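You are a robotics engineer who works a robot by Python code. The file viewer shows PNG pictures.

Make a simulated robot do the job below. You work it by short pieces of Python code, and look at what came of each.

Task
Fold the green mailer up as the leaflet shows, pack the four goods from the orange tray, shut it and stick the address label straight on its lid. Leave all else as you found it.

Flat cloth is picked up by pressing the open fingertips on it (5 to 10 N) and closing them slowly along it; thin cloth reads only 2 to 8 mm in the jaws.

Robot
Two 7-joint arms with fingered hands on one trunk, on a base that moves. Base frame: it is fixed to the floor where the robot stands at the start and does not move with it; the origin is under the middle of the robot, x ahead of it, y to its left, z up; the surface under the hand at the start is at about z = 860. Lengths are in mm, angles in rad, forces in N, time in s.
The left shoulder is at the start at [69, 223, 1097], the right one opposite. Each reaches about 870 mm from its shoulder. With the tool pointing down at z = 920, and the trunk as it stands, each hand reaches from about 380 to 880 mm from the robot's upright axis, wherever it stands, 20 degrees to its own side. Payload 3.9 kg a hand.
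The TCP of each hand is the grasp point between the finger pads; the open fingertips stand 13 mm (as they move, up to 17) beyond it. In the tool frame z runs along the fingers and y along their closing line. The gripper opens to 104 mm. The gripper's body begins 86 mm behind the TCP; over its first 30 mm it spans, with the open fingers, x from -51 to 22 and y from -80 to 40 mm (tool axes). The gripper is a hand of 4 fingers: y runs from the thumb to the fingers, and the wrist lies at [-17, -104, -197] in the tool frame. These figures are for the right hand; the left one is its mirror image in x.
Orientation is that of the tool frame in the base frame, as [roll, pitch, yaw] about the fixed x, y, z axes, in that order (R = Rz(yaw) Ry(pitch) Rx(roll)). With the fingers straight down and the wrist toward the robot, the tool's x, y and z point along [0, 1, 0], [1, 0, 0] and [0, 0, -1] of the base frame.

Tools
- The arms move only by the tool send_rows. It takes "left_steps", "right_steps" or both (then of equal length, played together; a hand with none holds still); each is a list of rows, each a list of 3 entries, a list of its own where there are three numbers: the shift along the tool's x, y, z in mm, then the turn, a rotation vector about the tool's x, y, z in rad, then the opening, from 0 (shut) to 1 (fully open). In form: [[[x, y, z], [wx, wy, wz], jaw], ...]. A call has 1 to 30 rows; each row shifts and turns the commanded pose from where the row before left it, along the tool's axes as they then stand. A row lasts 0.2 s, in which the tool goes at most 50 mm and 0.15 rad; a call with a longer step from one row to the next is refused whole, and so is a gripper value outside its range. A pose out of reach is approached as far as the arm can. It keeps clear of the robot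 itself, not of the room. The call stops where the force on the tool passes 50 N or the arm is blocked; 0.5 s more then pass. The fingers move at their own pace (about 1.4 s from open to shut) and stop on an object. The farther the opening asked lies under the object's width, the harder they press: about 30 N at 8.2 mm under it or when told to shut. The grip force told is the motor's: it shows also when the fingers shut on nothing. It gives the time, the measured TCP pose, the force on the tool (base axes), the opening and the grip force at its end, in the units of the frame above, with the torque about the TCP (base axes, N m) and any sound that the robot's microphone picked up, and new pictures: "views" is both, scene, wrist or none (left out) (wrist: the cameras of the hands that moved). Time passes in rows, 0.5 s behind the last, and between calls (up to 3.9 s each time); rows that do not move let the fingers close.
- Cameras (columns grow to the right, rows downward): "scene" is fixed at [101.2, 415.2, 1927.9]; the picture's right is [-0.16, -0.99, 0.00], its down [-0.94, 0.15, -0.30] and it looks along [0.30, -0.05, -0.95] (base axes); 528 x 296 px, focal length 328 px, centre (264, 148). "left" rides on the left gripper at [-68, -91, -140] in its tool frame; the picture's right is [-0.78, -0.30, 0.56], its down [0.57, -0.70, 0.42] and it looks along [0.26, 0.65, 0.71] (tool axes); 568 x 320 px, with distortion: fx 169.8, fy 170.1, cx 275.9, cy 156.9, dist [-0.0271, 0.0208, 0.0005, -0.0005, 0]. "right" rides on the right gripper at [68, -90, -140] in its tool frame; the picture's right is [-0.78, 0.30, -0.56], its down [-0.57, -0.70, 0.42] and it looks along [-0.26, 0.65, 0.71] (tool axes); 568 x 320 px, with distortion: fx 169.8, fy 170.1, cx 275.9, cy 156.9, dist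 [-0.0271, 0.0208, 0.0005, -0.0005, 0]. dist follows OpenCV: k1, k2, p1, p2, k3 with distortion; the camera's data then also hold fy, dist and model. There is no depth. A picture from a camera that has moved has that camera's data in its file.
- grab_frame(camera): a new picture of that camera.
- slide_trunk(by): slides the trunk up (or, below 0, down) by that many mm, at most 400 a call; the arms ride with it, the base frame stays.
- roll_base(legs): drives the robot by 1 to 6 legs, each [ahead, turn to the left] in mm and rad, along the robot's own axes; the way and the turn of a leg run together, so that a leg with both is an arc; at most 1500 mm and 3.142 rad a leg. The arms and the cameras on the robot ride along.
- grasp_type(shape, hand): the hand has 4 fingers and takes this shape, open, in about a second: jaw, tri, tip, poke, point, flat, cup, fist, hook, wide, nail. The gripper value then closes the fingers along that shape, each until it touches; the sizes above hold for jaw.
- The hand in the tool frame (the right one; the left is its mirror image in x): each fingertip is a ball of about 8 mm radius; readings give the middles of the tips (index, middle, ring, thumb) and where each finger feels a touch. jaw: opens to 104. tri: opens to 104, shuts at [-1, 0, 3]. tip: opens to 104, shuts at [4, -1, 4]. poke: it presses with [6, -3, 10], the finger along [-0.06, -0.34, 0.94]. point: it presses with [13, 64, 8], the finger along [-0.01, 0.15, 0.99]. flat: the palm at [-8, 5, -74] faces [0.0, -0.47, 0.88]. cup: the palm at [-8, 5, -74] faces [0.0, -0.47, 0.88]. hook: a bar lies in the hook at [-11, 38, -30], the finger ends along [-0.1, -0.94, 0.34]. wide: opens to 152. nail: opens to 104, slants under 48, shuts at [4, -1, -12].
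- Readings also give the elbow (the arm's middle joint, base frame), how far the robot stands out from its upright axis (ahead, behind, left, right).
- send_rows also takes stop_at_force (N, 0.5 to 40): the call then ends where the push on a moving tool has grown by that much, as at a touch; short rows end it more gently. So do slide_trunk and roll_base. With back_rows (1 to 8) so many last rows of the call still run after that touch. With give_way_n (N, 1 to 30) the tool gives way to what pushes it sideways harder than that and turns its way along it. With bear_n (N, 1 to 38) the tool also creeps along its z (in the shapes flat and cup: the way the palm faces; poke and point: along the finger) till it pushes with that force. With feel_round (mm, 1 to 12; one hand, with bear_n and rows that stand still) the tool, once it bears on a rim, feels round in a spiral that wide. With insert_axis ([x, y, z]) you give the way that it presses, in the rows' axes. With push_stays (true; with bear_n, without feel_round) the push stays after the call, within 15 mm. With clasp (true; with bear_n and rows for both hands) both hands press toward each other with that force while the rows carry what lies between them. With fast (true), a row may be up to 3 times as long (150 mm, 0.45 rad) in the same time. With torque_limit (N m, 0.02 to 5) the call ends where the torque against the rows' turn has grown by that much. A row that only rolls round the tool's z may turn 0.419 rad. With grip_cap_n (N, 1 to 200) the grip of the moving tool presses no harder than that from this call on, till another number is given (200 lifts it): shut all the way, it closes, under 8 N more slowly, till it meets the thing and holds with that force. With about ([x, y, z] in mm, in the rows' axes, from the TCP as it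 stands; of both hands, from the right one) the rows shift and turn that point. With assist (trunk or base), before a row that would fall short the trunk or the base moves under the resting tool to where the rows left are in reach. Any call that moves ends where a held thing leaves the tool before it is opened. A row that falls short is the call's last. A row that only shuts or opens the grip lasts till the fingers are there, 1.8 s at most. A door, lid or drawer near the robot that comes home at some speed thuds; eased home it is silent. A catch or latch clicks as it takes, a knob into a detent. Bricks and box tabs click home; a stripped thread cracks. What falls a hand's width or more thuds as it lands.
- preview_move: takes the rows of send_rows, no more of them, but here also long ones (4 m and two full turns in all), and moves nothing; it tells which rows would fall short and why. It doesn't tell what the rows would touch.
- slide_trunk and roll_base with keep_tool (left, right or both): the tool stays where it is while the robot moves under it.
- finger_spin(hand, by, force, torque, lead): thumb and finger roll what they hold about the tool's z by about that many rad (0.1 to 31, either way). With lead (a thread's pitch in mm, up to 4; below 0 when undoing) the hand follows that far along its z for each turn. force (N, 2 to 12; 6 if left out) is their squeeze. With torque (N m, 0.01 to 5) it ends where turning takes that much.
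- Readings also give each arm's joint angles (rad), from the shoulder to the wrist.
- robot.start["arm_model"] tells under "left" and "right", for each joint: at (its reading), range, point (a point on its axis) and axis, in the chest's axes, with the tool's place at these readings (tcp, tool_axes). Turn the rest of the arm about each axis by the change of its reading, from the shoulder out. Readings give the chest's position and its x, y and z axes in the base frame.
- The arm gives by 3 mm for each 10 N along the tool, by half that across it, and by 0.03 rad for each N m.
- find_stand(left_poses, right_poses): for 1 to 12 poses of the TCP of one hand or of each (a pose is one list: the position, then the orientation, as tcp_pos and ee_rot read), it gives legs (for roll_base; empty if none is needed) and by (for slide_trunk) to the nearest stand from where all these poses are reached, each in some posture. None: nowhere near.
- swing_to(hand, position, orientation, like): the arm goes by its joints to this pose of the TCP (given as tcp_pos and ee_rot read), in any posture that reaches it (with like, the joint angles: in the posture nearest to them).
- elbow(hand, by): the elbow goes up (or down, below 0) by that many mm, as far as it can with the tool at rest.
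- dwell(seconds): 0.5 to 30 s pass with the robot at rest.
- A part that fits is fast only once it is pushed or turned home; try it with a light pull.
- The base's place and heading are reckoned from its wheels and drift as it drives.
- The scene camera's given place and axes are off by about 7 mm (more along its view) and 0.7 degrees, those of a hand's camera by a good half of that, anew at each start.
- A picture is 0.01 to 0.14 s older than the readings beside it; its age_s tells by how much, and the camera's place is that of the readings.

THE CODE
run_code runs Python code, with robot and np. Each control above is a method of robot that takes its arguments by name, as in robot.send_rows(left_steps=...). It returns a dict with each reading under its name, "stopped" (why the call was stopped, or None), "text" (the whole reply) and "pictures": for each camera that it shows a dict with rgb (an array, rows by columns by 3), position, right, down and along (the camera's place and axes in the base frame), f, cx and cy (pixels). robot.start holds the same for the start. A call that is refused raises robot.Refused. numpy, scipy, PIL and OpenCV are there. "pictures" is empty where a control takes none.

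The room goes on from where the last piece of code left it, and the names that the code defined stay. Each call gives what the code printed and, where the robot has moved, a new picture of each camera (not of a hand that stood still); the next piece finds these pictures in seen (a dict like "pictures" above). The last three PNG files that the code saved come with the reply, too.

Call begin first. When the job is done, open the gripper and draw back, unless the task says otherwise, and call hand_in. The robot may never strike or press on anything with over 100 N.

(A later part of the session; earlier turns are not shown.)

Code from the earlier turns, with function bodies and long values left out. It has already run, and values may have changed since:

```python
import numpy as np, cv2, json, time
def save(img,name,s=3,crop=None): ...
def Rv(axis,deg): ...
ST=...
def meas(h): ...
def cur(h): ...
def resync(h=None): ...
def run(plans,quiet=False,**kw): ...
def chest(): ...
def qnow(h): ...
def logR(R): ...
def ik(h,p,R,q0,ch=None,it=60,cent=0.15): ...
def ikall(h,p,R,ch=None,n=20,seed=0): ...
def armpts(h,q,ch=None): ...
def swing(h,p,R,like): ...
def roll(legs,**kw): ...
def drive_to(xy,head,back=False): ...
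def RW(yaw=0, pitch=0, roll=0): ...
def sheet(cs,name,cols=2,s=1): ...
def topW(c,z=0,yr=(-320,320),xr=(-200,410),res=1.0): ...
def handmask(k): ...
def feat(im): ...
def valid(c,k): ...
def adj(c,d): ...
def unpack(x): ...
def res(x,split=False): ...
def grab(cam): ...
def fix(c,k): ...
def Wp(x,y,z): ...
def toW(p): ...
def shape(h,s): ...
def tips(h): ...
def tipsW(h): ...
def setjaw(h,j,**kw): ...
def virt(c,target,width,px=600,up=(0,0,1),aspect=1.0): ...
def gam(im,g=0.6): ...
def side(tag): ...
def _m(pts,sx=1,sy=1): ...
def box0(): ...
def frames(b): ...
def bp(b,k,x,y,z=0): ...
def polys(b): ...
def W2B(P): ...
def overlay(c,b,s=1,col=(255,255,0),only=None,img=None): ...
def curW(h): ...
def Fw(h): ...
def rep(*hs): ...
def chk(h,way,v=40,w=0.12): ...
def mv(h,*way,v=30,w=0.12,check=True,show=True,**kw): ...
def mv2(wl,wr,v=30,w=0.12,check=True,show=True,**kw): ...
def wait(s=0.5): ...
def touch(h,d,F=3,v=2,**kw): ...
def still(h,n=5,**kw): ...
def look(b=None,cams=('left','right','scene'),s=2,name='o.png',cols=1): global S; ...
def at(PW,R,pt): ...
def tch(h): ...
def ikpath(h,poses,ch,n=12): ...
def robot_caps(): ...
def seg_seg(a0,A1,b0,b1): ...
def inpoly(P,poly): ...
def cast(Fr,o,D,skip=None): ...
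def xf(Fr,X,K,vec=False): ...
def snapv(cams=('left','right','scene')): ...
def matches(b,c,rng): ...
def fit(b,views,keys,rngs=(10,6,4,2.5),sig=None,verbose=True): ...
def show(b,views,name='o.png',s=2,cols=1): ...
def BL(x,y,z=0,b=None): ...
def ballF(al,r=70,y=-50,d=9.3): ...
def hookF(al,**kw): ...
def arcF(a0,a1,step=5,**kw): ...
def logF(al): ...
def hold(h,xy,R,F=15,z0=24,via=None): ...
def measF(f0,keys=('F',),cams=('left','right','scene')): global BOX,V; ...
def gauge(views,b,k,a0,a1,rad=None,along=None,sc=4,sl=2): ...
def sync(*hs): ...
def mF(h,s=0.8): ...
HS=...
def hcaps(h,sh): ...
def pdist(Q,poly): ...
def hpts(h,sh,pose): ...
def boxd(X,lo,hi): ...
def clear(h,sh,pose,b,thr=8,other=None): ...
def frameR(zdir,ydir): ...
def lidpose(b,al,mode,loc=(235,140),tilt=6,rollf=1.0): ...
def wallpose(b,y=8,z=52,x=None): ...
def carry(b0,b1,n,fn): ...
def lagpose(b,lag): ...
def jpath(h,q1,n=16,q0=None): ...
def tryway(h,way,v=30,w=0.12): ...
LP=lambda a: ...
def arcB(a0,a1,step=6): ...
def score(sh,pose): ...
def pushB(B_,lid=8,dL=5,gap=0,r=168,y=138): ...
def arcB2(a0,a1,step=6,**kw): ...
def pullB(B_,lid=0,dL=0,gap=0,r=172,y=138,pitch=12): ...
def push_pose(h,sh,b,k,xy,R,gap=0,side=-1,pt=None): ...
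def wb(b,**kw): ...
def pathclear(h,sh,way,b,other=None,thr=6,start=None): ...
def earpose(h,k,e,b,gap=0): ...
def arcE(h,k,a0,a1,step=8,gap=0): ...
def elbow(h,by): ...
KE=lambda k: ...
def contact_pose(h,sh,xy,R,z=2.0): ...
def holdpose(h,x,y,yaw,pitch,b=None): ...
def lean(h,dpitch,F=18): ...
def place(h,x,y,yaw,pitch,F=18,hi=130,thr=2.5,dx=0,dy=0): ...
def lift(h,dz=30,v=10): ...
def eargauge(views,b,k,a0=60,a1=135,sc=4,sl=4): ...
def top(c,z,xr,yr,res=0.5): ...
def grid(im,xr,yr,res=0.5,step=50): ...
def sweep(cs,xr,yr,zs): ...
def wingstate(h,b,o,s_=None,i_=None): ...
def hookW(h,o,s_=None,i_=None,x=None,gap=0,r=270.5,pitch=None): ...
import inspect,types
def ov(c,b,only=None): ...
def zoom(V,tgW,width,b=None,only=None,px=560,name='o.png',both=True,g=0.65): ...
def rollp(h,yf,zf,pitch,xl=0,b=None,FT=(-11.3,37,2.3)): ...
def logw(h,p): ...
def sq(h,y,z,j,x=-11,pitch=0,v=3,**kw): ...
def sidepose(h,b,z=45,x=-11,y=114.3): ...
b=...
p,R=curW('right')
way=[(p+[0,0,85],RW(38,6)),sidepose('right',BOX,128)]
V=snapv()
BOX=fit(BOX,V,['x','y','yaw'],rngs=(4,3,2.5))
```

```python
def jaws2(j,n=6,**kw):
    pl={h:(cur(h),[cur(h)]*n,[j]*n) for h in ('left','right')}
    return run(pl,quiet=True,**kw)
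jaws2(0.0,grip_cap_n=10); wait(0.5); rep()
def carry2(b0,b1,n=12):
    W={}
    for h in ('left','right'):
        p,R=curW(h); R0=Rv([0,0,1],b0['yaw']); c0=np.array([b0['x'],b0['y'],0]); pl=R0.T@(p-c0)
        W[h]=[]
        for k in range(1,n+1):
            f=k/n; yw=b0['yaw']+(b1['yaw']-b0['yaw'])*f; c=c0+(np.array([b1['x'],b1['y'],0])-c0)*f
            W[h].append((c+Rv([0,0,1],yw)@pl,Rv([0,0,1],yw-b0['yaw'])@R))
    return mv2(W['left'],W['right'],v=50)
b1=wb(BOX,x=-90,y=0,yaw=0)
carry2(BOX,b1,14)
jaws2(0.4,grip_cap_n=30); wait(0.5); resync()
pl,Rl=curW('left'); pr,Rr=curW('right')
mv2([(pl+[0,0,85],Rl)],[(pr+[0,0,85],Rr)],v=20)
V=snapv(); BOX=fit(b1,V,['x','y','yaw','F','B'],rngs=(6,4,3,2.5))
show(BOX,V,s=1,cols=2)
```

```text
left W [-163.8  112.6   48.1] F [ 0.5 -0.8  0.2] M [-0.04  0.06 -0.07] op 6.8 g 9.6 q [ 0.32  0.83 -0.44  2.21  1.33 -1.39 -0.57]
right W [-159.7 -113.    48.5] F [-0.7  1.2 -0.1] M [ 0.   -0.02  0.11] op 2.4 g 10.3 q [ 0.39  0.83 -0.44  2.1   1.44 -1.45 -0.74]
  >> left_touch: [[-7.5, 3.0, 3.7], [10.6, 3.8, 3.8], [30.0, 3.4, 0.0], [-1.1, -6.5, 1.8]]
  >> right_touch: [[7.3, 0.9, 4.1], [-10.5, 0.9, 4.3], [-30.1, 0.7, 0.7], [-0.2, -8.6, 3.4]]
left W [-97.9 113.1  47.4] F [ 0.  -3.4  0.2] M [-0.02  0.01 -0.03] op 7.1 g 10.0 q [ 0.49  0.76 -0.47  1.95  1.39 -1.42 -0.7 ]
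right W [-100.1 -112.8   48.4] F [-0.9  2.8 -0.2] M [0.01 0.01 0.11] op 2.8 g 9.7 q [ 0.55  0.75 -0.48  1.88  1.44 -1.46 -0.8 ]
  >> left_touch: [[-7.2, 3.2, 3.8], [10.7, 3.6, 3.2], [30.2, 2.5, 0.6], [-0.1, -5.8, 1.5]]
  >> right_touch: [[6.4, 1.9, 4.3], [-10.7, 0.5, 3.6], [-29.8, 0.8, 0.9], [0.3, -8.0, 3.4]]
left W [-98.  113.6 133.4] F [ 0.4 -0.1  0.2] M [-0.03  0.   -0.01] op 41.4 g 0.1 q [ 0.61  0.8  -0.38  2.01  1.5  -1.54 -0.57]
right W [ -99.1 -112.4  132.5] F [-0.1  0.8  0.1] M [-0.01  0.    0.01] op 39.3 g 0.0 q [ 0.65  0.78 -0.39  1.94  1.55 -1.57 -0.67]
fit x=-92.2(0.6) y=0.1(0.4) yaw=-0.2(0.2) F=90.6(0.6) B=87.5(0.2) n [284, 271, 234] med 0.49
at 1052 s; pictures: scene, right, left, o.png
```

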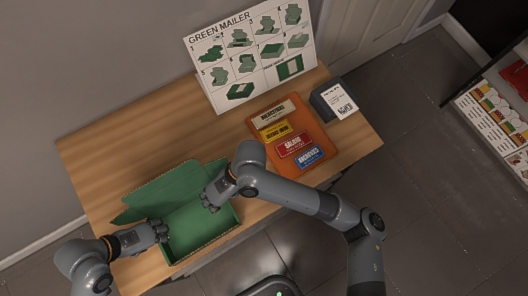

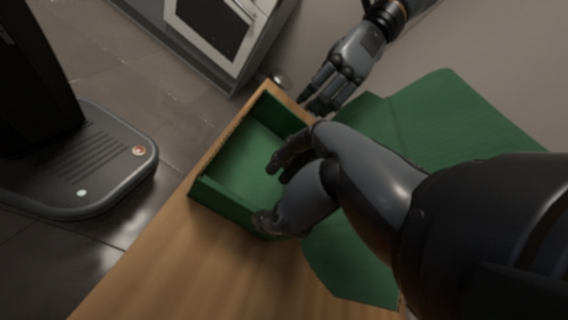

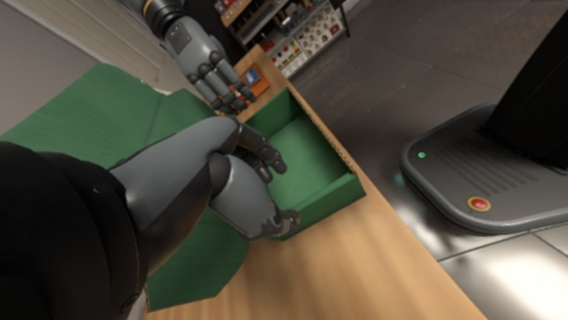

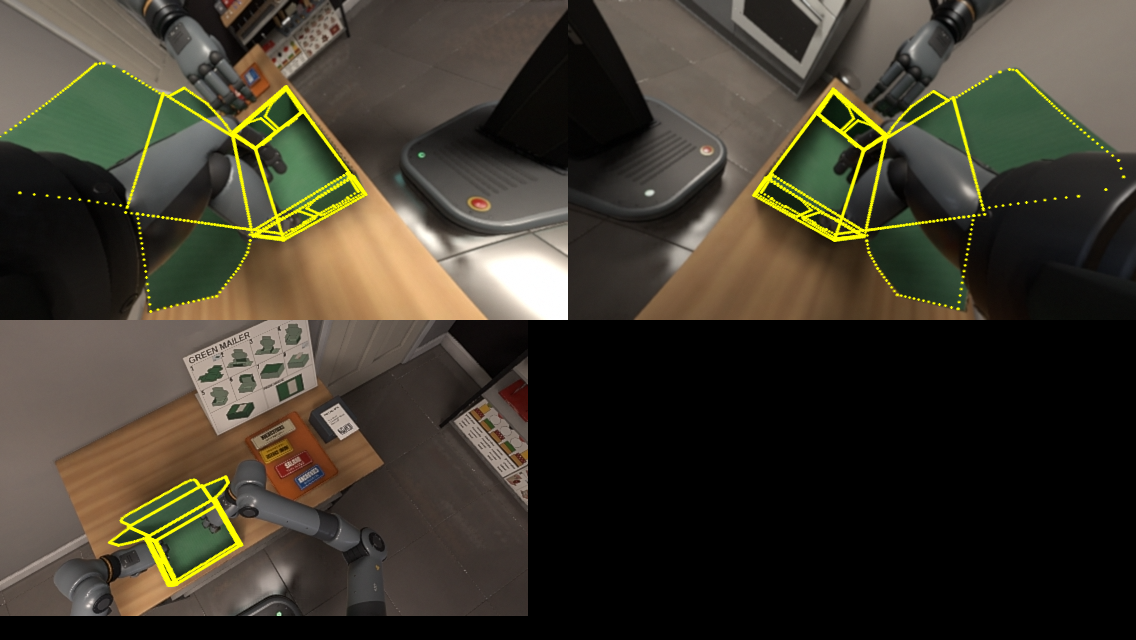

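```python
BOX['F']=88.5
wl=[(BL(-40,190,150),RW(-70,12))]
print(pathclear('left','jaw.57',wl,BOX,thr=10),tryway('left',wl))
mv('left',*wl,v=25)
setjaw('right',0.0)
TV=[]
for way in ([(np.array([-110,-230,150.]),RW(60,0)),(np.array([-60,-400,110.]),RW(10,0))],[(np.array([60,-400,100.]),RW(5,0))],[(np.array([40,-480,100.]),RW(0,0))],[(np.array([130,-470,110.]),RW(0,-10))]):
    print(pathclear('right','jaw0',way,BOX,thr=10),tryway('right',way))
    mv('right',*way,v=30); wait(0.5); TV.append(snapv(('right',))[0])
sheet([gam(c['rgb'],0.8) for c in TV],'o.png',2)
```

```text
{} ok
left W [-133.8  191.1  147.7] F [-0.6  1.   0.7] M [-0.01  0.03  0.  ] op 41.4 g 0.0 q [ 0.14  0.89  0.04  2.28  1.52 -1.36 -0.46]
{} ok
right W [ -60.8 -398.1  109.6] F [ 0.3  0.4 -0.4] M [-0.01 -0.01 -0.02] op 0.1 g 30.4 q [ 0.16  1.02  0.02  1.92  1.02 -1.27  0.14]
{} ok
right W [  60.1 -398.6   99.2] F [ 0.   0.  -0.8] M [-0.01  0.    0.02] op 0.1 g 29.9 q [ 0.61  0.88 -0.27  1.42  0.9  -1.2   0.12]
{} ok
right W [  38.  -479.3   98. ] F [-0.4 -0.3 -0.6] M [-0.    0.04  0.01] op 0.1 g 30.4 q [ 0.56  0.96 -0.18  1.35  0.96 -1.18  0.05]
{} right hand would fall short: row 4 (row 4: the arm is stretched; short by 16.0 mm and 0.035 rad; no clear posture reaches the last pose from here; it does with the base 1
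Traceback (most recent call last):
  File "code150", line 9, in <module>
    mv('right',*way,v=30); wait(0.5); TV.append(snapv(('right',))[0])
    ~~^^^^^^^^^^^^^^^^^^^
RuntimeError: right hand would fall short: row 4 (row 4: the arm is stretched; short by 16.0 mm and 0.035 rad; no clear posture reaches the last pose from here; it does with the base 100.0 mm ahead and 0.0 to the left; it does with the tool turned by [0.209, -0.489, 0.0] rad about the base axes; with assist the robot looks for a place from which the rows are in reach)
at 1064 s; pictures: scene, right, left
```

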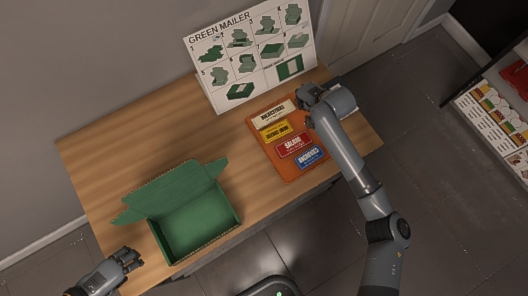

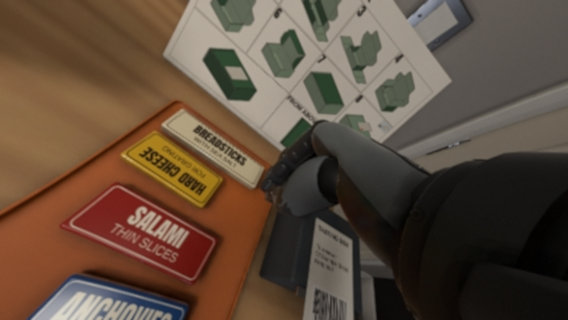

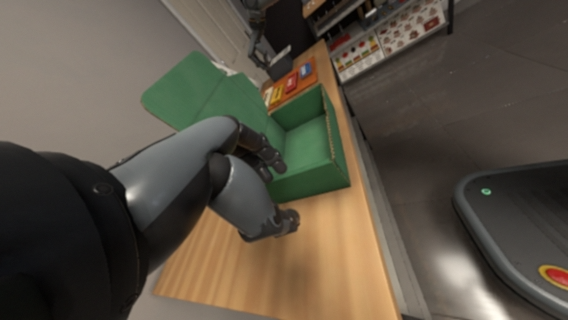

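```python
xr=(-150,160); yr=(-540,-290)
ims=[grid(gam(top(c,16,xr,yr),0.75),xr,yr) for c in TV]
sheet(ims,'o.png',3)
print(ims[0].shape)
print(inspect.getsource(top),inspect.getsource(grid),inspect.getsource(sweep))
```

```text
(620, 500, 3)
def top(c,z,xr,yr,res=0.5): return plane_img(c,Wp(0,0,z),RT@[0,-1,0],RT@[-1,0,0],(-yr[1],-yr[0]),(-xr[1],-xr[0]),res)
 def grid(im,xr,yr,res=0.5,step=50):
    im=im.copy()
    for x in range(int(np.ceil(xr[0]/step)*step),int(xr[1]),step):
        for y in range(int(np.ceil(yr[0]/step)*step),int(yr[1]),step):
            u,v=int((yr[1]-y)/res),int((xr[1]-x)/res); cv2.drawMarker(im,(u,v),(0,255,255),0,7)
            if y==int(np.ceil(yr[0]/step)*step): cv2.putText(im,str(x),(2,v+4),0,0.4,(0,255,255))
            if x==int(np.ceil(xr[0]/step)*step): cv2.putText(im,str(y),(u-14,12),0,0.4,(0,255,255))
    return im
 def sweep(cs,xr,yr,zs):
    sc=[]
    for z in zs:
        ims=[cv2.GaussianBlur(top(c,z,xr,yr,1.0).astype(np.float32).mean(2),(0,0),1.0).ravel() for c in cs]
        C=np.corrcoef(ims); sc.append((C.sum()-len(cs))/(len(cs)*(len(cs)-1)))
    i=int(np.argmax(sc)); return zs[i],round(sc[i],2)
at 1064 s; pictures: o.png
```

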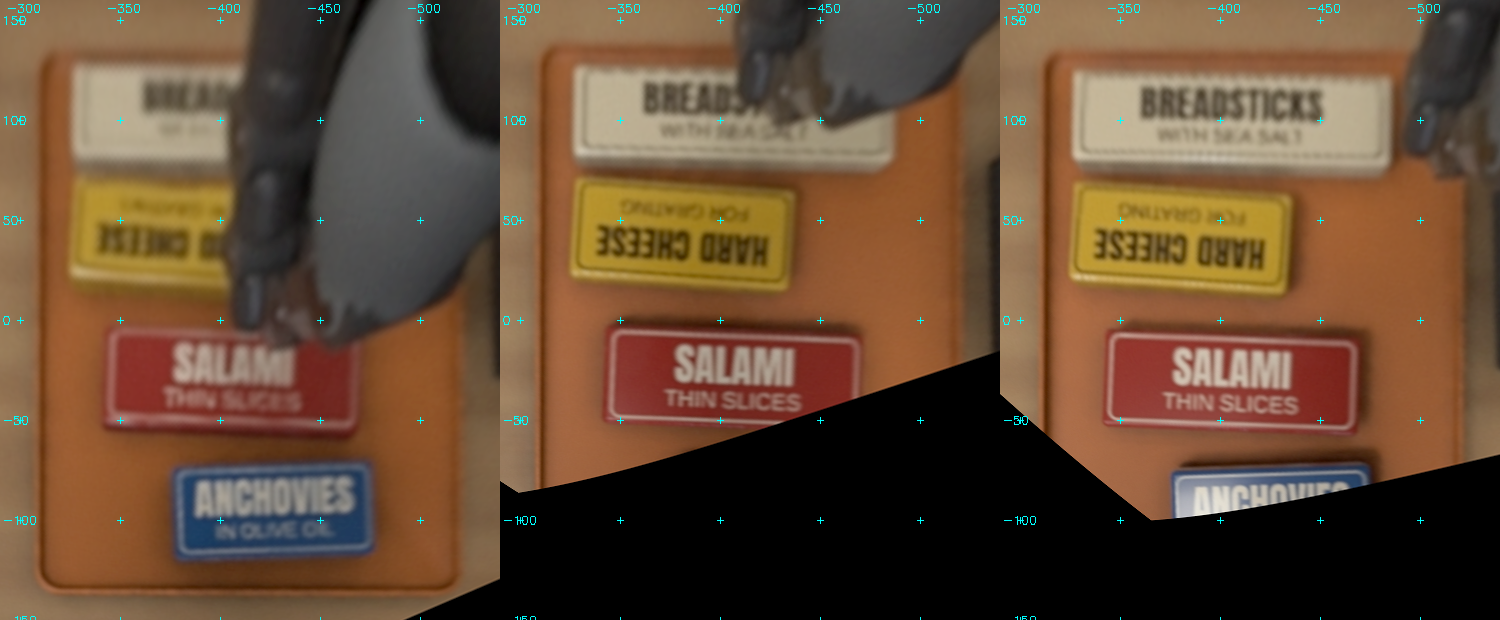

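```python
G={'salami':dict(x=-29.5,y=-406.5,yaw=-1.9,w=48,l=126),'cheese':dict(x=42.3,y=-381.5,yaw=-3.6,w=50.5,l=109),'bread':dict(x=102.3,y=-406.5,yaw=-0.8,w=46,l=159),'anch':dict(x=-95,y=-427,yaw=1.7,w=46,l=100)}
def gpose(g,z,dx=0,dy=3,pitch=2):
    R=RW(g['yaw'],pitch); return (np.array([g['x'],g['y'],z])+Rv([0,0,1],g['yaw'])@[dx,dy,0],R)
g=G['salami']
mv('right',gpose(g,70,1.5),v=25,show=False); setjaw('right',0.49); wait(0.8); sync('right')
mv('right',gpose(g,33,1.5),v=8); wait(0.5); print(tips('right'),tipsW('right'),ST['last']['right_opening'])
c=snapv(('right',))[0]
xr=(-130,80); yr=(-500,-320)
im=grid(gam(top(c,15.5,xr,yr,0.33),0.7),xr,yr,0.33)
for t_ in tipsW('right'): cv2.circle(im,(int((yr[1]-t_[1])/0.33),int((xr[1]-t_[0])/0.33)),int(8/0.33),(255,255,0))
sheet([im],'o.png',1)
```

```text
right W [ -26.9 -402.9   32.7] F [ 0.7  0.  -0.3] M [0.   0.01 0.02] op 50.5 g 0.0 q [ 0.18  0.9  -0.15  1.78  0.72 -1.1   0.34]
[[ 10.9  33.    4.4]
 [-11.4  33.    4.8]
 [-31.8  32.9   0.8]
 [ -0.4 -34.    2.9]] [[   6.529 -392.851   29.354]
 [   5.86  -415.139   28.865]
 [   4.987 -435.538   32.777]
 [ -60.796 -402.086   28.357]] 50.5
at 1069 s; pictures: scene, right, o.png
```

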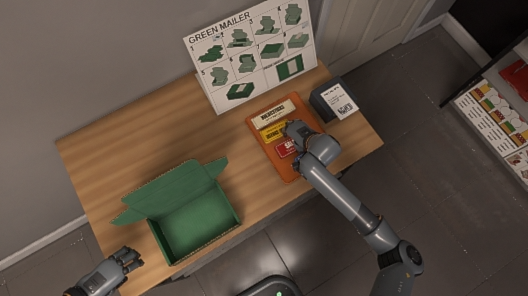

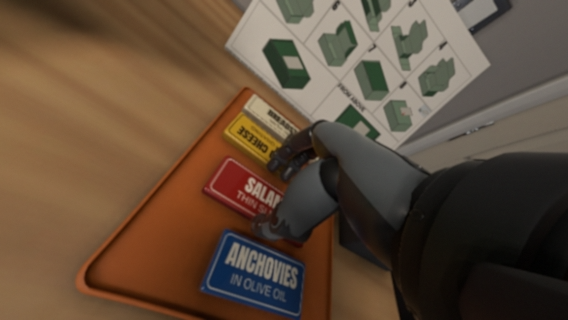

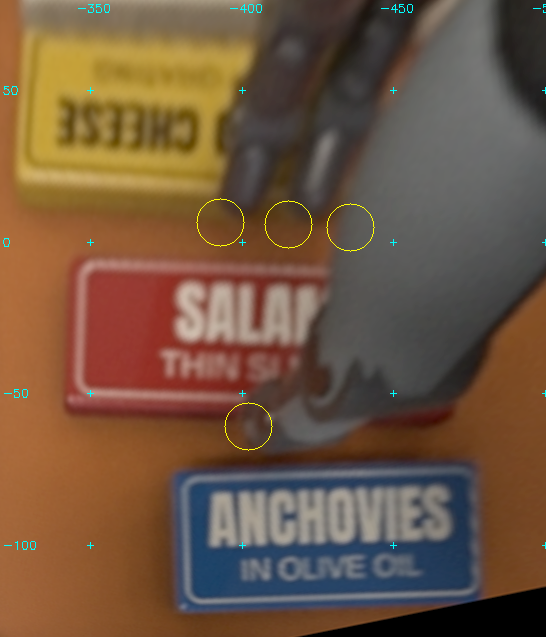

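```python
mv('right',gpose(g,27,-0.7),v=3,show=False)
r=mv('right',gpose(g,8,-0.7),v=1.2,stop_at_force=2.5,check=False); print(tch('right'),tipsW('right'))
```

```text
right W [ -28.6 -400.1   17.5] F [-0.6 -0.1  0. ] M [-0.05  0.02 -0.01] op 50.7 g 0.3 q [ 0.17  0.88 -0.17  1.77  0.7  -1.07  0.34]
  stopped: stopped in row 12 (right hand): the force on the tool changed by as much as was asked; the commanded pose now lies on the row's line, as far along as the tool got
  >> right_touch: [-, -, -, [3.4, -41.3, 7.4]]
[None, None, None, [3.4, -41.3, 7.4]] [[   4.85  -390.25    14.398]
 [   4.136 -412.536   13.887]
 [   3.219 -432.937   17.778]
 [ -62.492 -399.349   13.322]]
at 1073 s; pictures: scene, right
```

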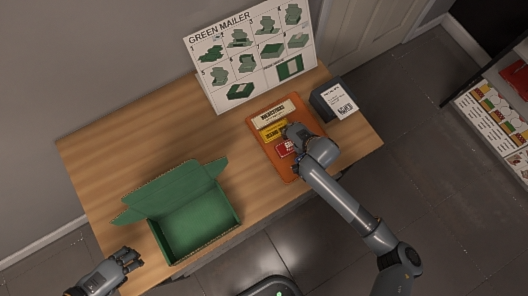

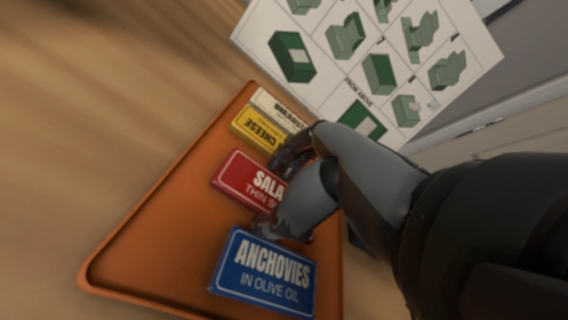

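```python
resync('right'); p,R=curW('right')
r=mv('right',(p+[0.8,0,-1],R),(p+[0.8,0,-9],R),v=0.8,stop_at_force=3,check=False); print(tch('right'),tipsW('right'))
```

```text
right W [ -28.1 -400.3   17.7] F [ 0.8 -0.1 -0.1] M [ 0.01 -0.03 -0.02] op 51.1 g 0.1 q [ 0.17  0.88 -0.17  1.76  0.7  -1.07  0.34]
  stopped: stopped in row 5 (right hand): the force on the tool changed by as much as was asked; the commanded pose now lies on the row's line, as far along as the tool got
None [[   5.384 -390.445   14.509]
 [   4.692 -412.731   13.976]
 [   3.806 -433.137   17.848]
 [ -61.952 -399.611   13.623]]
at 1075 s; pictures: scene
```

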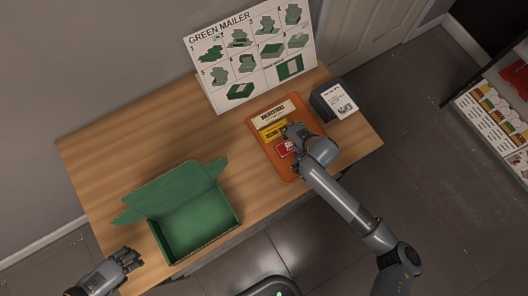

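```python
resync('right'); still('right',5,bear_n=2.5); print(tipsW('right'))
p,R=meas('right')
for t_ in (tch('right') or []):
    if t_: print(toW(p+R@np.array(t_)))
```

```text
right W [ -28.1 -400.1   17.8] F [-0.1 -0.3  2.9] M [0.05 0.15 0.  ] op 51.1 g 0.1 q [ 0.17  0.88 -0.17  1.76  0.7  -1.07  0.34]
  >> right_touch: [-, -, -, [3.8, -38.3, 12.0]]
[[   5.369 -390.192   14.698]
 [   4.7   -412.48    14.187]
 [   3.823 -432.882   18.078]
 [ -61.955 -399.426   13.622]]
[ -65.778 -395.06     4.388]
at 1076 s; pictures: scene
```

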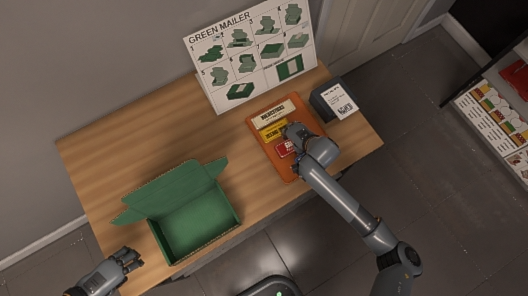

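```python
resync('right'); p,R=curW('right')
mv('right',(p+[0,0,-0.3],RW(g['yaw'],1.0)),v=1,show=False,check=False)
setjaw('right',0.3,grip_cap_n=10); wait(1.0); rep('right'); print(tips('right'))
p,R=curW('right'); r=mv('right',(p+[0,0,25],R),v=4,check=False); wait(1.0); rep('right')
c=snapv(('right',))[0]; save(gam(c['rgb'],0.7),'o.png',3,(150,60,400,320))
```

```text
right W [ -29.4 -401.2   16.1] F [-1.1 -0.7  2.9] M [ 0.    0.06 -0.02] op 45.9 g 9.8 q [ 0.18  0.88 -0.18  1.76  0.7  -1.09  0.35]
  >> right_touch: [[9.3, 25.7, 4.8], [-10.4, 24.3, 3.4], [-32.6, 23.7, 1.6], [0.8, -28.3, 4.5]]
[[  9.7  30.    4.9]
 [-11.   29.8   3.9]
 [-31.6  31.2   0.4]
 [  0.2 -31.8   3.8]]
right W [ -27.5 -401.2   40.9] F [-0.6  0.4 -0.7] M [-0.01  0.03 -0.04] op 45.9 g 9.8 q [ 0.2   0.91 -0.15  1.79  0.73 -1.14  0.35]
  >> right_touch: [[9.1, 24.4, 4.0], [-11.0, 23.3, 3.9], [-32.5, 24.4, 0.9], [-0.2, -26.7, 3.0]]
right W [ -27.3 -401.1   40.7] F [-0.2  1.  -1. ] M [-0.03  0.01  0.  ] op 45.9 g 10.3 q [ 0.2   0.91 -0.15  1.79  0.73 -1.14  0.35]
  >> right_touch: [[10.4, 24.6, 4.7], [-11.6, 23.5, 4.4], [-32.0, 24.6, 1.5], [0.5, -26.5, 3.0]]
at 1081 s; pictures: scene, right, o.png
```

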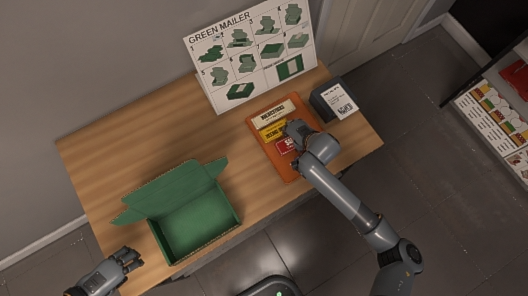

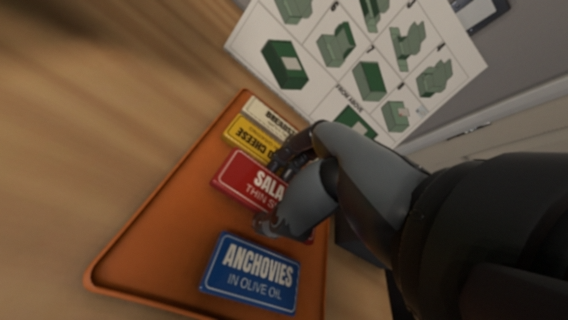

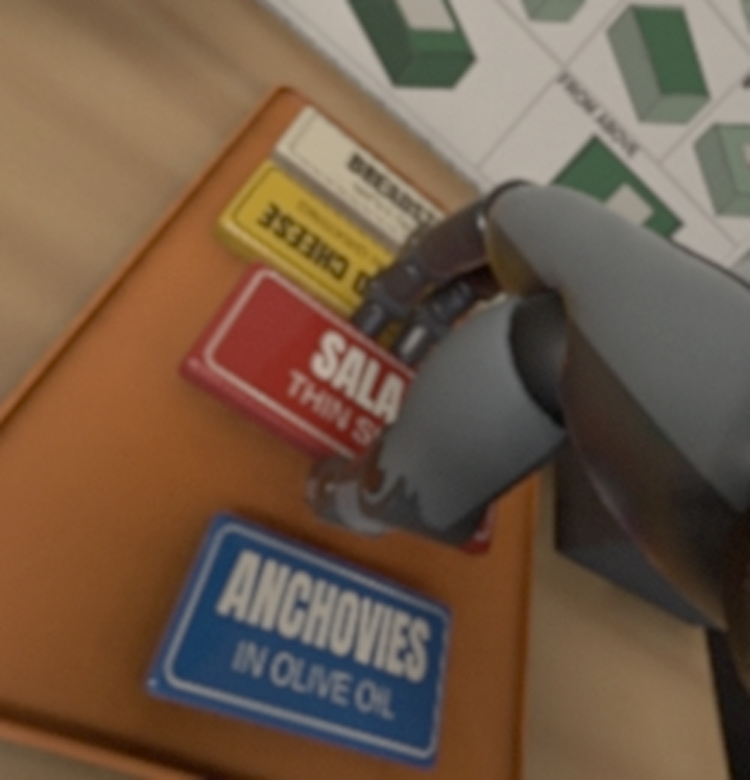

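```python
HS['jaw.5']=[[(11,38,-28),(10,37,-10),(10.5,33,4.4)],[(-11,56,-30),(-11,46,-9),(-11.3,33,4.5)],[(-33,47,-34),(-33,42,-14),(-32,33,0.5)],[(3,-35,-45),(1,-32,-16),(-0.3,-34,2.9)]]
HL=('left','jaw.57',curW('left'))
Rb=RW(BOX['yaw'],1)
p,R=curW('right')
way=[(np.array([p[0],p[1],70]),R),(np.array([-105,-290,118.]),Rb),(BL(-12,5,118),Rb),(BL(6,5,90),Rb),(BL(6,5,24),Rb)]
print(pathclear('right','jaw.5',way,BOX,other=HL,thr=8),tryway('right',way))
mv('right',*way[:3],v=18); sync('right'); mv('right',*way[3:],v=10)
V=snapv(); sheet([gam(c['rgb'],0.7) for c in V[:2]],'o.png',1,2)
```

```text
{'lid': (7.6, 'mid1', [-86.0, 5.0, 46.0]), 'B': (6.6, 'mid1', [-86.0, 5.0, 24.0])} ok
right W [-104.6    4.3  115.6] F [ 0.1 -0.5  0.2] M [-0.01  0.01  0.01] op 45.3 g 10.6 q [ 0.67  0.43 -0.88  2.12  0.22 -1.8   1.13]
  >> right_touch: [[10.0, 24.5, 4.1], [-11.7, 24.1, 4.0], [-32.5, 24.0, 0.9], [-0.2, -24.9, 3.1]]
right W [-83.6   3.5  21.8] F [ 0.7  0.1 -1.3] M [ 0.03 -0.   -0.02] op 45.3 g 10.3 q [ 0.58  0.45 -0.99  1.94  0.12 -1.54  1.16]
  >> right_touch: [[9.7, 25.2, 4.3], [-10.5, 24.0, 3.3], [-31.3, 24.3, 1.2], [-0.1, -25.7, 3.1]]
at 1090 s; pictures: scene, right, o.png
```

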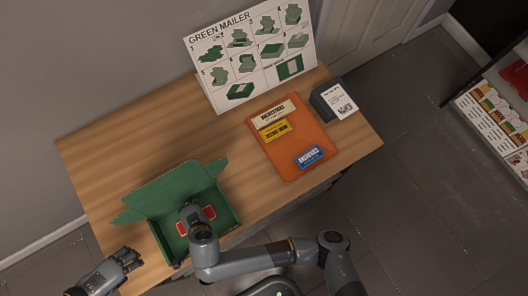

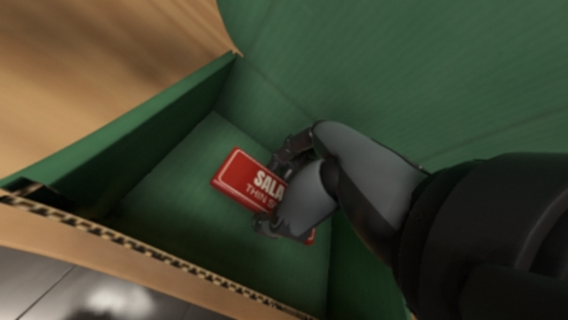

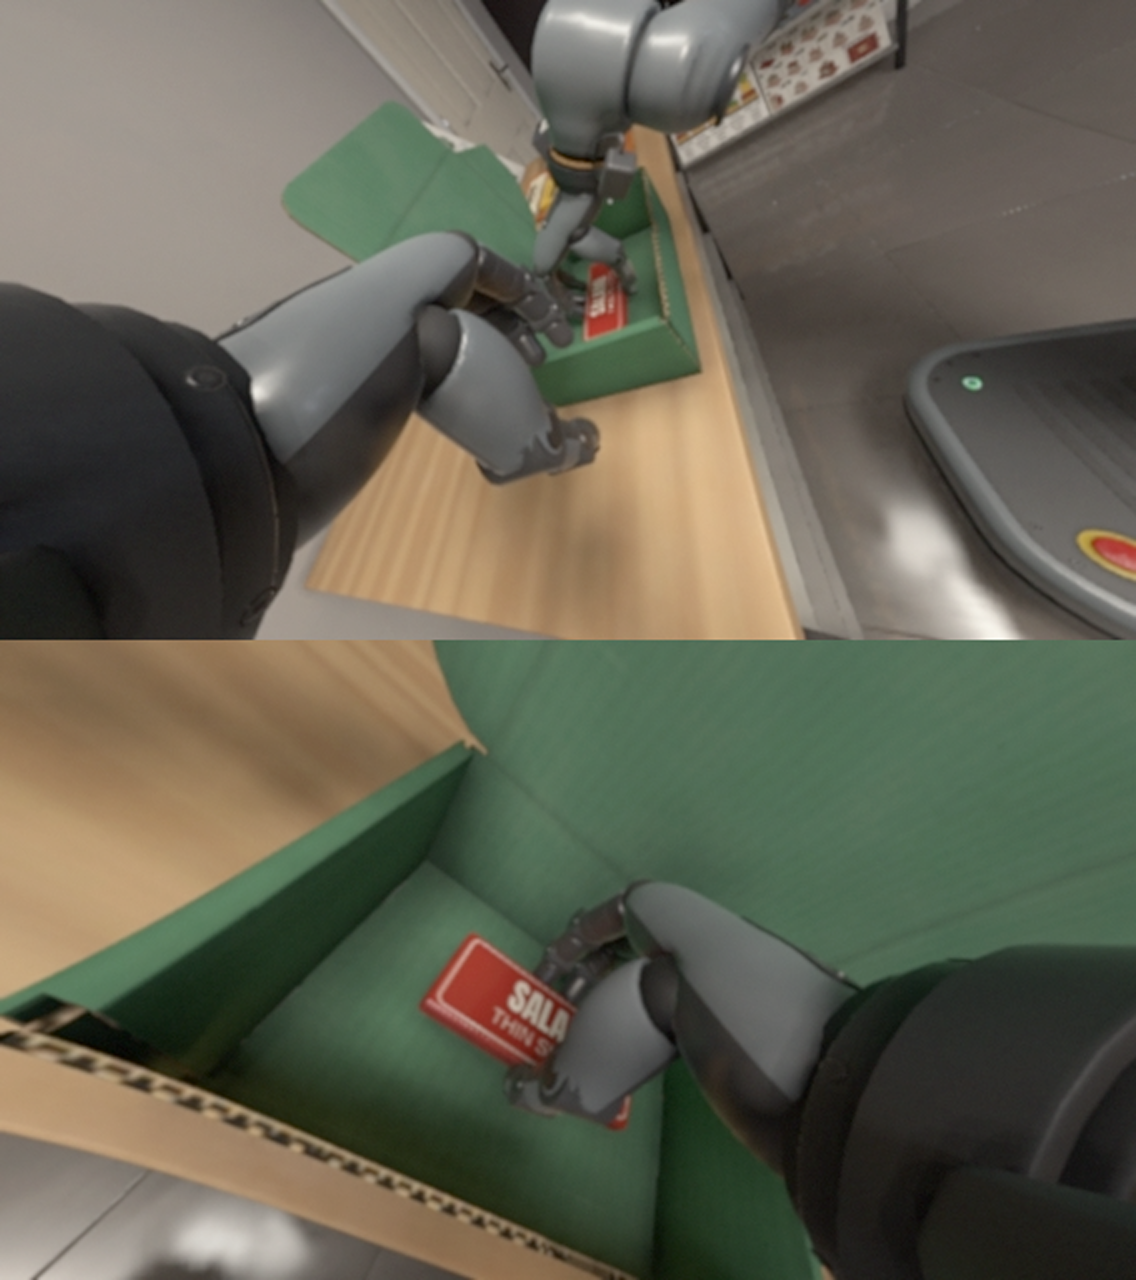

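```python
def setdown(j,dz=16):
    p,R=curW('right'); r=mv('right',(p-[0,0,dz],R),v=1.2,stop_at_force=2.5,check=False,show=False); 
    if not r['stopped']: print('no touch!'); return False
    resync('right'); setjaw('right',j); wait(0.7); rep('right'); return True
if setdown(0.51):
    p,R=curW('right'); zf=p[2]; mv('right',(p+[-1,0,22],R),v=6,show=False); setjaw('right',0.0,grip_cap_n=20); wait(0.8)
    Rp=RW(BOX['yaw'],-2)
    way=[(BL(-34,10,40),Rp),(BL(-34,10,17),Rp)]
    print(pathclear('right','jaw0',way+[(BL(12,10,17),Rp)],BOX,other=HL,thr=8))
    mv('right',*way,v=8)
    V=snapv(); xr=(-175,-5); yr=(-120,120)
    sheet([grid(gam(top(c,13.5,xr,yr),0.65),xr,yr) for c in V],'o.png',3)
```

```text
right W [-86.2   4.8  14.5] F [-0.5 -1.2  0.2] M [-0.04  0.02 -0.01] op 45.3 g 10.1 q [ 0.57  0.45 -1.    1.93  0.11 -1.52  1.17]
  stopped: stopped in row 9 (right hand): the force on the tool changed by as much as was asked; the commanded pose now lies on the row's line, as far along as the tool got
  >> right_touch: [[10.2, 24.4, 4.5], [-11.5, 24.7, 2.6], [-32.1, 24.5, 1.0], [-0.4, -25.8, 3.3]]
right W [-86.1   4.9  14.5] F [0.3 1.2 0.7] M [-0.02 -0.   -0.01] op 52.5 g 0.0 q [ 0.57  0.45 -1.    1.93  0.11 -1.52  1.17]
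  >> right_touch: [-, -, -, [4.1, -40.0, 12.7]]
{'F': (4.9, 'th1', [-126.0, 10.0, 17.0]), 'base': (2.3, 'idx3', [-126.0, 10.0, 17.0]), 'table': (5.5, 'idx3', [-126.0, 10.0, 17.0])}
right W [-124.     9.4   20.8] F [-1.2 -0.   3.5] M [-0.09 -0.01  0.  ] op 0.1 g 20.4 q [ 0.52  0.44 -1.    2.03  0.12 -1.63  1.16]
at 1101 s; pictures: scene, right, o.png
```

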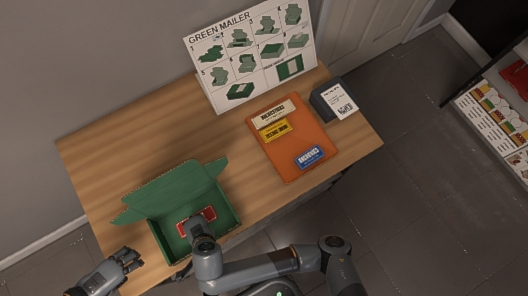

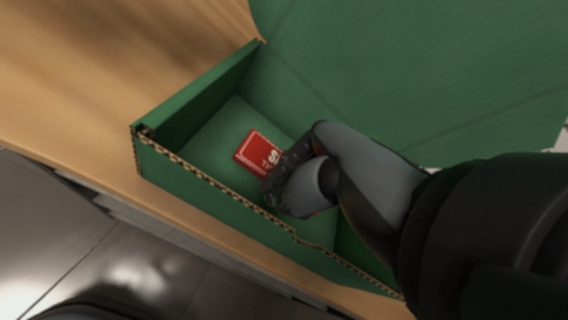

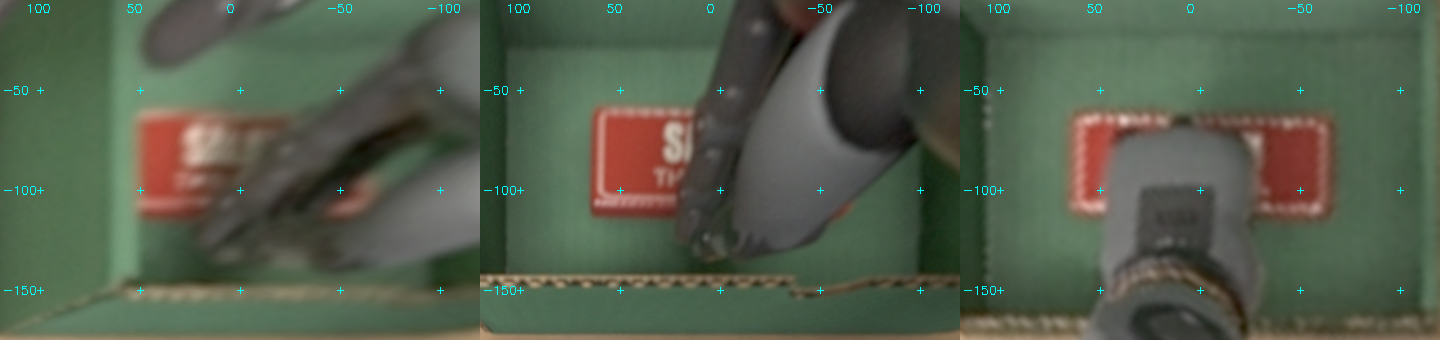

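```python
wait(1.5); rep('right'); print(ST['last']['text'][-900:]); print(curW('right')[0])
vs=zoom(snapv(),BL(-50,0,50),200,None)
```

```text
right W [-124.     9.4   20.7] F [-0.1  0.2  4.3] M [-0.04 -0.   -0.02] op 0.1 g 19.8 q [ 0.52  0.44 -1.    2.03  0.12 -1.63  1.16]
gertips: [[-9.0, 27.6, 4.5], [11.2, 28.5, 4.1], [32.1, 27.7, 0.1], [0.1, -28.4, 2.0]]
left_joint angles: [0.138, 0.89, 0.047, 2.279, 1.524, -1.368, -0.454]
left_elbow: [-278.2, 895.0, 1031.0]
right_tcp_pos: [206.5, 602.3, 881.4]
right_ee_rot: [-3.108, 0.004, 1.967]
right_contact_force: [-0.2, 0.1, 4.3]
right_mean force: [-0.87, -0.57, 3.84]
right_wrist_torque: [-0.04, -0.02, -0.02]
right_opening: 0.1
right_grip_force: 19.8
right_shape: jaw
right_fingertips: [[7.0, 3.9, 3.3], [-10.7, 2.5, 3.2], [-30.1, 3.9, 1.3], [-1.4, -3.2, 2.8]]
right_joint angles: [0.525, 0.438, -1.002, 2.03, 0.122, -1.628, 1.164]
right_elbow: [80.7, 219.2, 975.6]
trunk travel left (down, up): [-657.0, 283.0]
robot x, y, heading: [-248.4, 428.1, 0.353]
stands out: [536.0, 242.0, 527.0, 376.0]
chest position: [-249.8, 426.9, 1202.7]
chest axes: [[0.9383, 0.3457, 0.0004], [-0.3457, 0.9383, 0.0], [-0.0004, -0.0001, 1.0]]
[-126.149   10.287   17.   ]
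at 1103 s; pictures: scene, o.png
```

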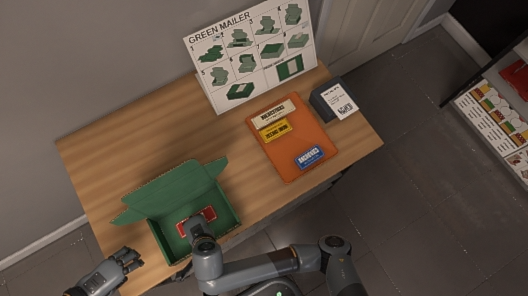

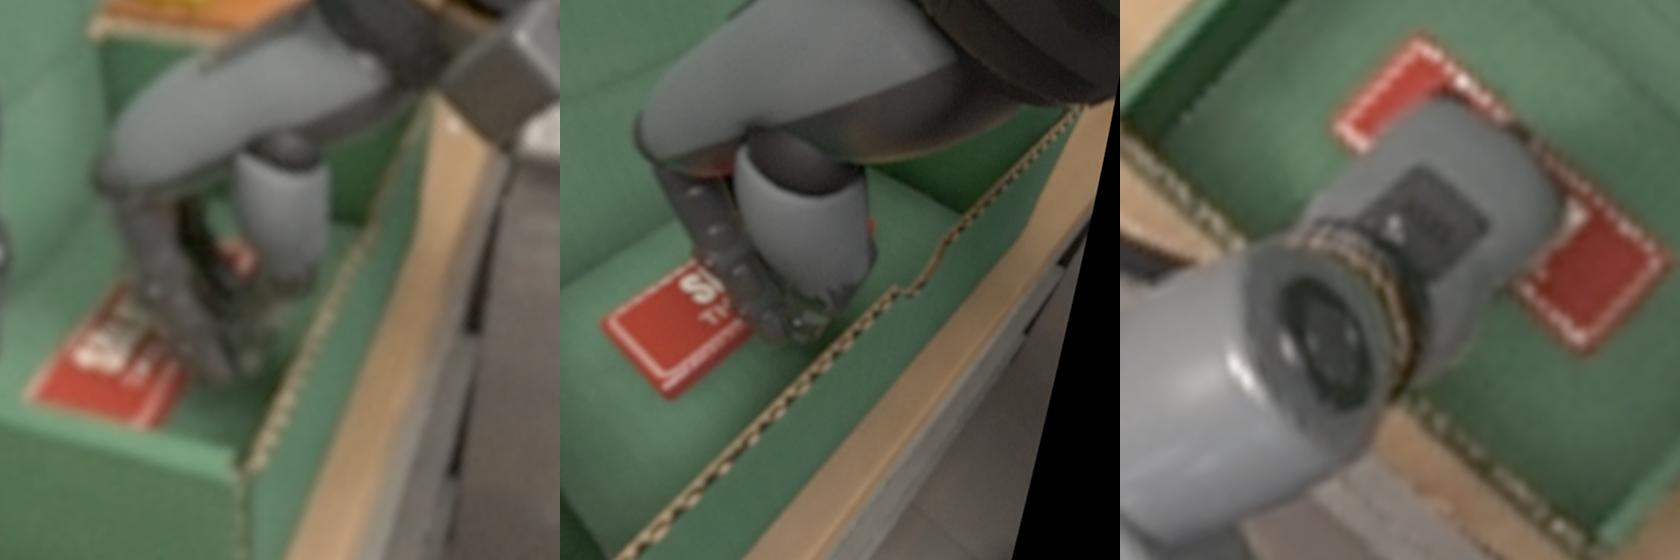

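```python
p,R=curW('right')
mv('right',(p+[0,0,4],R),v=2,check=False)
mv('right',(p+[20,0,3.5],R),v=3,check=False)
mv('right',(p+[41,0,3.5],R),v=3,check=False)
V=snapv(); xr=(-175,-5); yr=(-120,120)
sheet([grid(gam(top(c,13.5,xr,yr),0.65),xr,yr) for c in V],'o.png',3)
BOX=fit(BOX,V,['x','y','yaw'],rngs=(4,3,2.5))
```

```text
right W [-123.5   10.7   21.5] F [-0.2 -0.4  0.1] M [-0.04  0.02  0.01] op 0.1 g 19.9 q [ 0.53  0.44 -1.    2.03  0.13 -1.64  1.16]
right W [-104.1   10.5   22. ] F [-2.  -1.   2.2] M [-0.02 -0.   -0.03] op 0.1 g 19.9 q [ 0.57  0.43 -0.99  1.97  0.16 -1.6   1.15]
right W [-83.2  11.6  20.6] F [-0.8  0.1  2.7] M [-0.01  0.02 -0.02] op 0.1 g 20.1 q [ 0.6   0.41 -0.96  1.9   0.19 -1.57  1.13]
fit x=-91.7(0.4) y=0.5(0.2) yaw=-0.2(0.2) n [289, 250, 371] med 0.40
at 1109 s; pictures: scene, right, o.png
```

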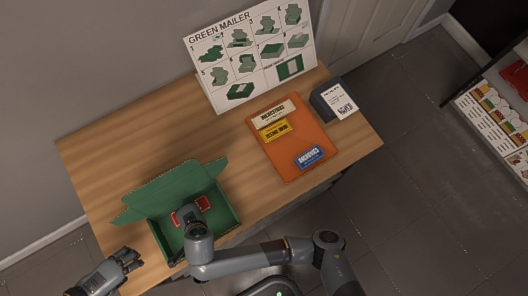

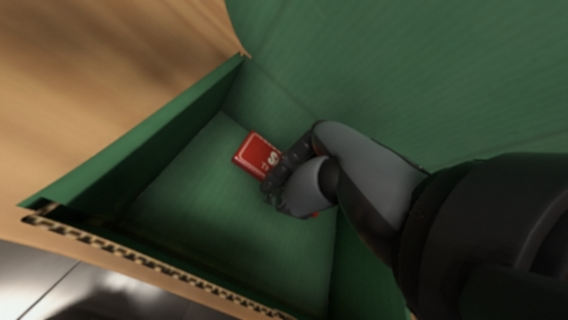

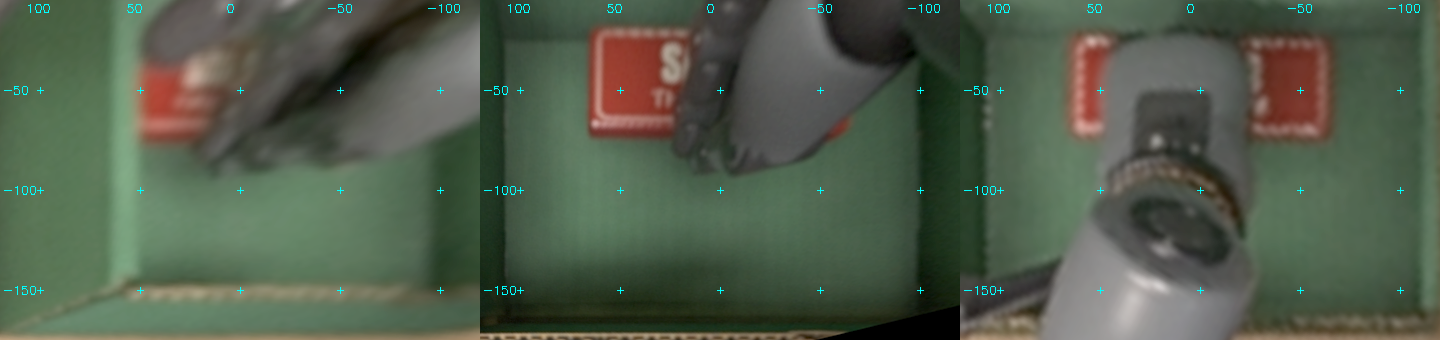

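```python
p,R=curW('right'); g=G['cheese']
ps=gpose(g,40,6,8,6)
way=[(p+[-8,0,10],R),(BL(-10,8,115),RW(10,0)),(np.array([-90,-260,118.]),RW(5,3)),(ps[0]+[0,0,30],ps[1]),ps]
print(pathclear('right','jaw0',way,BOX,other=HL,thr=8),tryway('right',way))
mv('right',*way,v=28); sync('right')
p,R=curW('right'); r=mv('right',(p-[0,0,18],R),v=1.5,stop_at_force=2,check=False)
resync('right'); p,R=curW('right')
r=mv('right',(p+[-30,0,0],R),v=3,bear_n=3,check=False)
lift('right',35); c=snapv(('right',))[0]
xr=(-150,160); yr=(-540,-290)
sheet([grid(gam(top(c,16,xr,yr),0.75),xr,yr)],'o.png',1)
```

```text
{'goods': (7.3, 'idx3', [49.0, -374.0, 40.0])} ok
right W [  51.5 -372.5   40.9] F [-0.5 -0.1  0.1] M [-0.04  0.01  0.02] op 0.1 g 20.2 q [ 0.43  0.81 -0.31  1.56  0.62 -1.04  0.4 ]
right W [  53.6 -372.7   30.2] F [-0.6 -0.4  1.1] M [ 0.04 -0.02  0.02] op 0.1 g 20.0 q [ 0.43  0.79 -0.32  1.53  0.61 -1.01  0.4 ]
  stopped: stopped in row 9 (right hand): the force on the tool changed by as much as was asked; the commanded pose now lies on the row's line, as far along as the tool got
right W [  23.2 -373.    30. ] F [0.9 0.1 3.4] M [-0.    0.02  0.02] op 0.1 g 19.8 q [ 0.32  0.83 -0.28  1.66  0.59 -1.03  0.43]
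at 1124 s; pictures: scene, right, o.png
```

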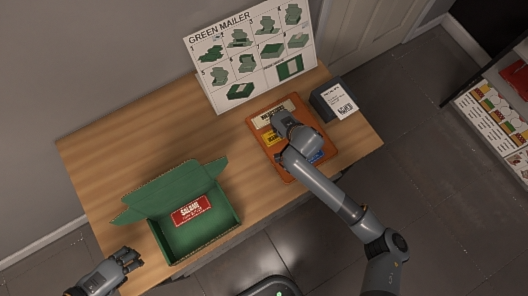

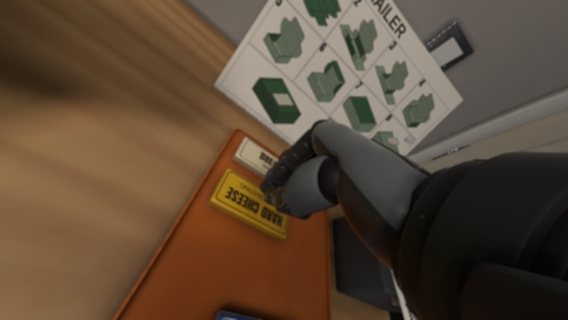

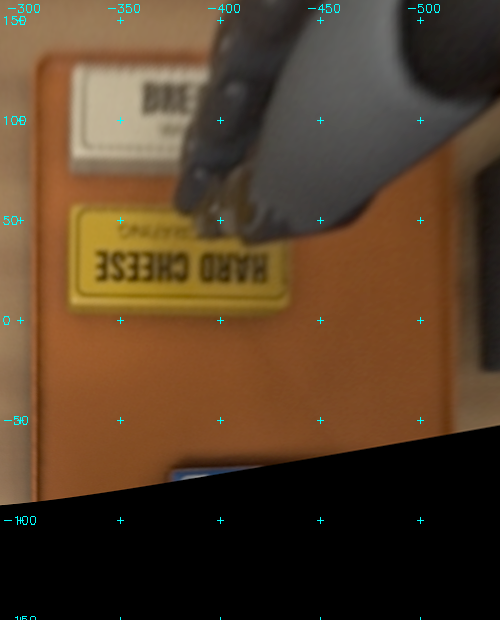

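```python
G['cheese'].update(x=32,y=-379.5,yaw=0.0)
def approach(g,j,dx=0):
    mv('right',gpose(g,60,dx),v=25,show=False); setjaw('right',j); wait(0.9); sync('right')
    mv('right',gpose(g,36,dx,pitch=1),v=8); wait(0.5)
    c=snapv(('right',))[0]; xr=(g['x']-70,g['x']+70); yr=(g['y']-95,g['y']+95)
    im=grid(gam(top(c,g.get('z',16),xr,yr,0.33),0.7),xr,yr,0.33)
    for t_ in tipsW('right'): cv2.circle(im,(int((yr[1]-t_[1])/0.33),int((xr[1]-t_[0])/0.33)),int(8/0.33),(255,255,0))
    sheet([im],'o.png',1); print(tipsW('right'))
g=G['cheese']; g['z']=17
approach(g,0.53,-0.5)
```

```text
right W [  32.3 -376.    35.5] F [-0.2  0.6  0.3] M [-0.01 -0.02  0.01] op 54.0 g 0.1 q [ 0.43  0.84 -0.3   1.57  0.73 -1.1   0.31]
[[  66.759 -366.752   31.49 ]
 [  67.738 -386.853   31.869]
 [  68.74  -409.162   36.045]
 [  -3.365 -376.704   31.696]]
at 1128 s; pictures: scene, right, o.png
```

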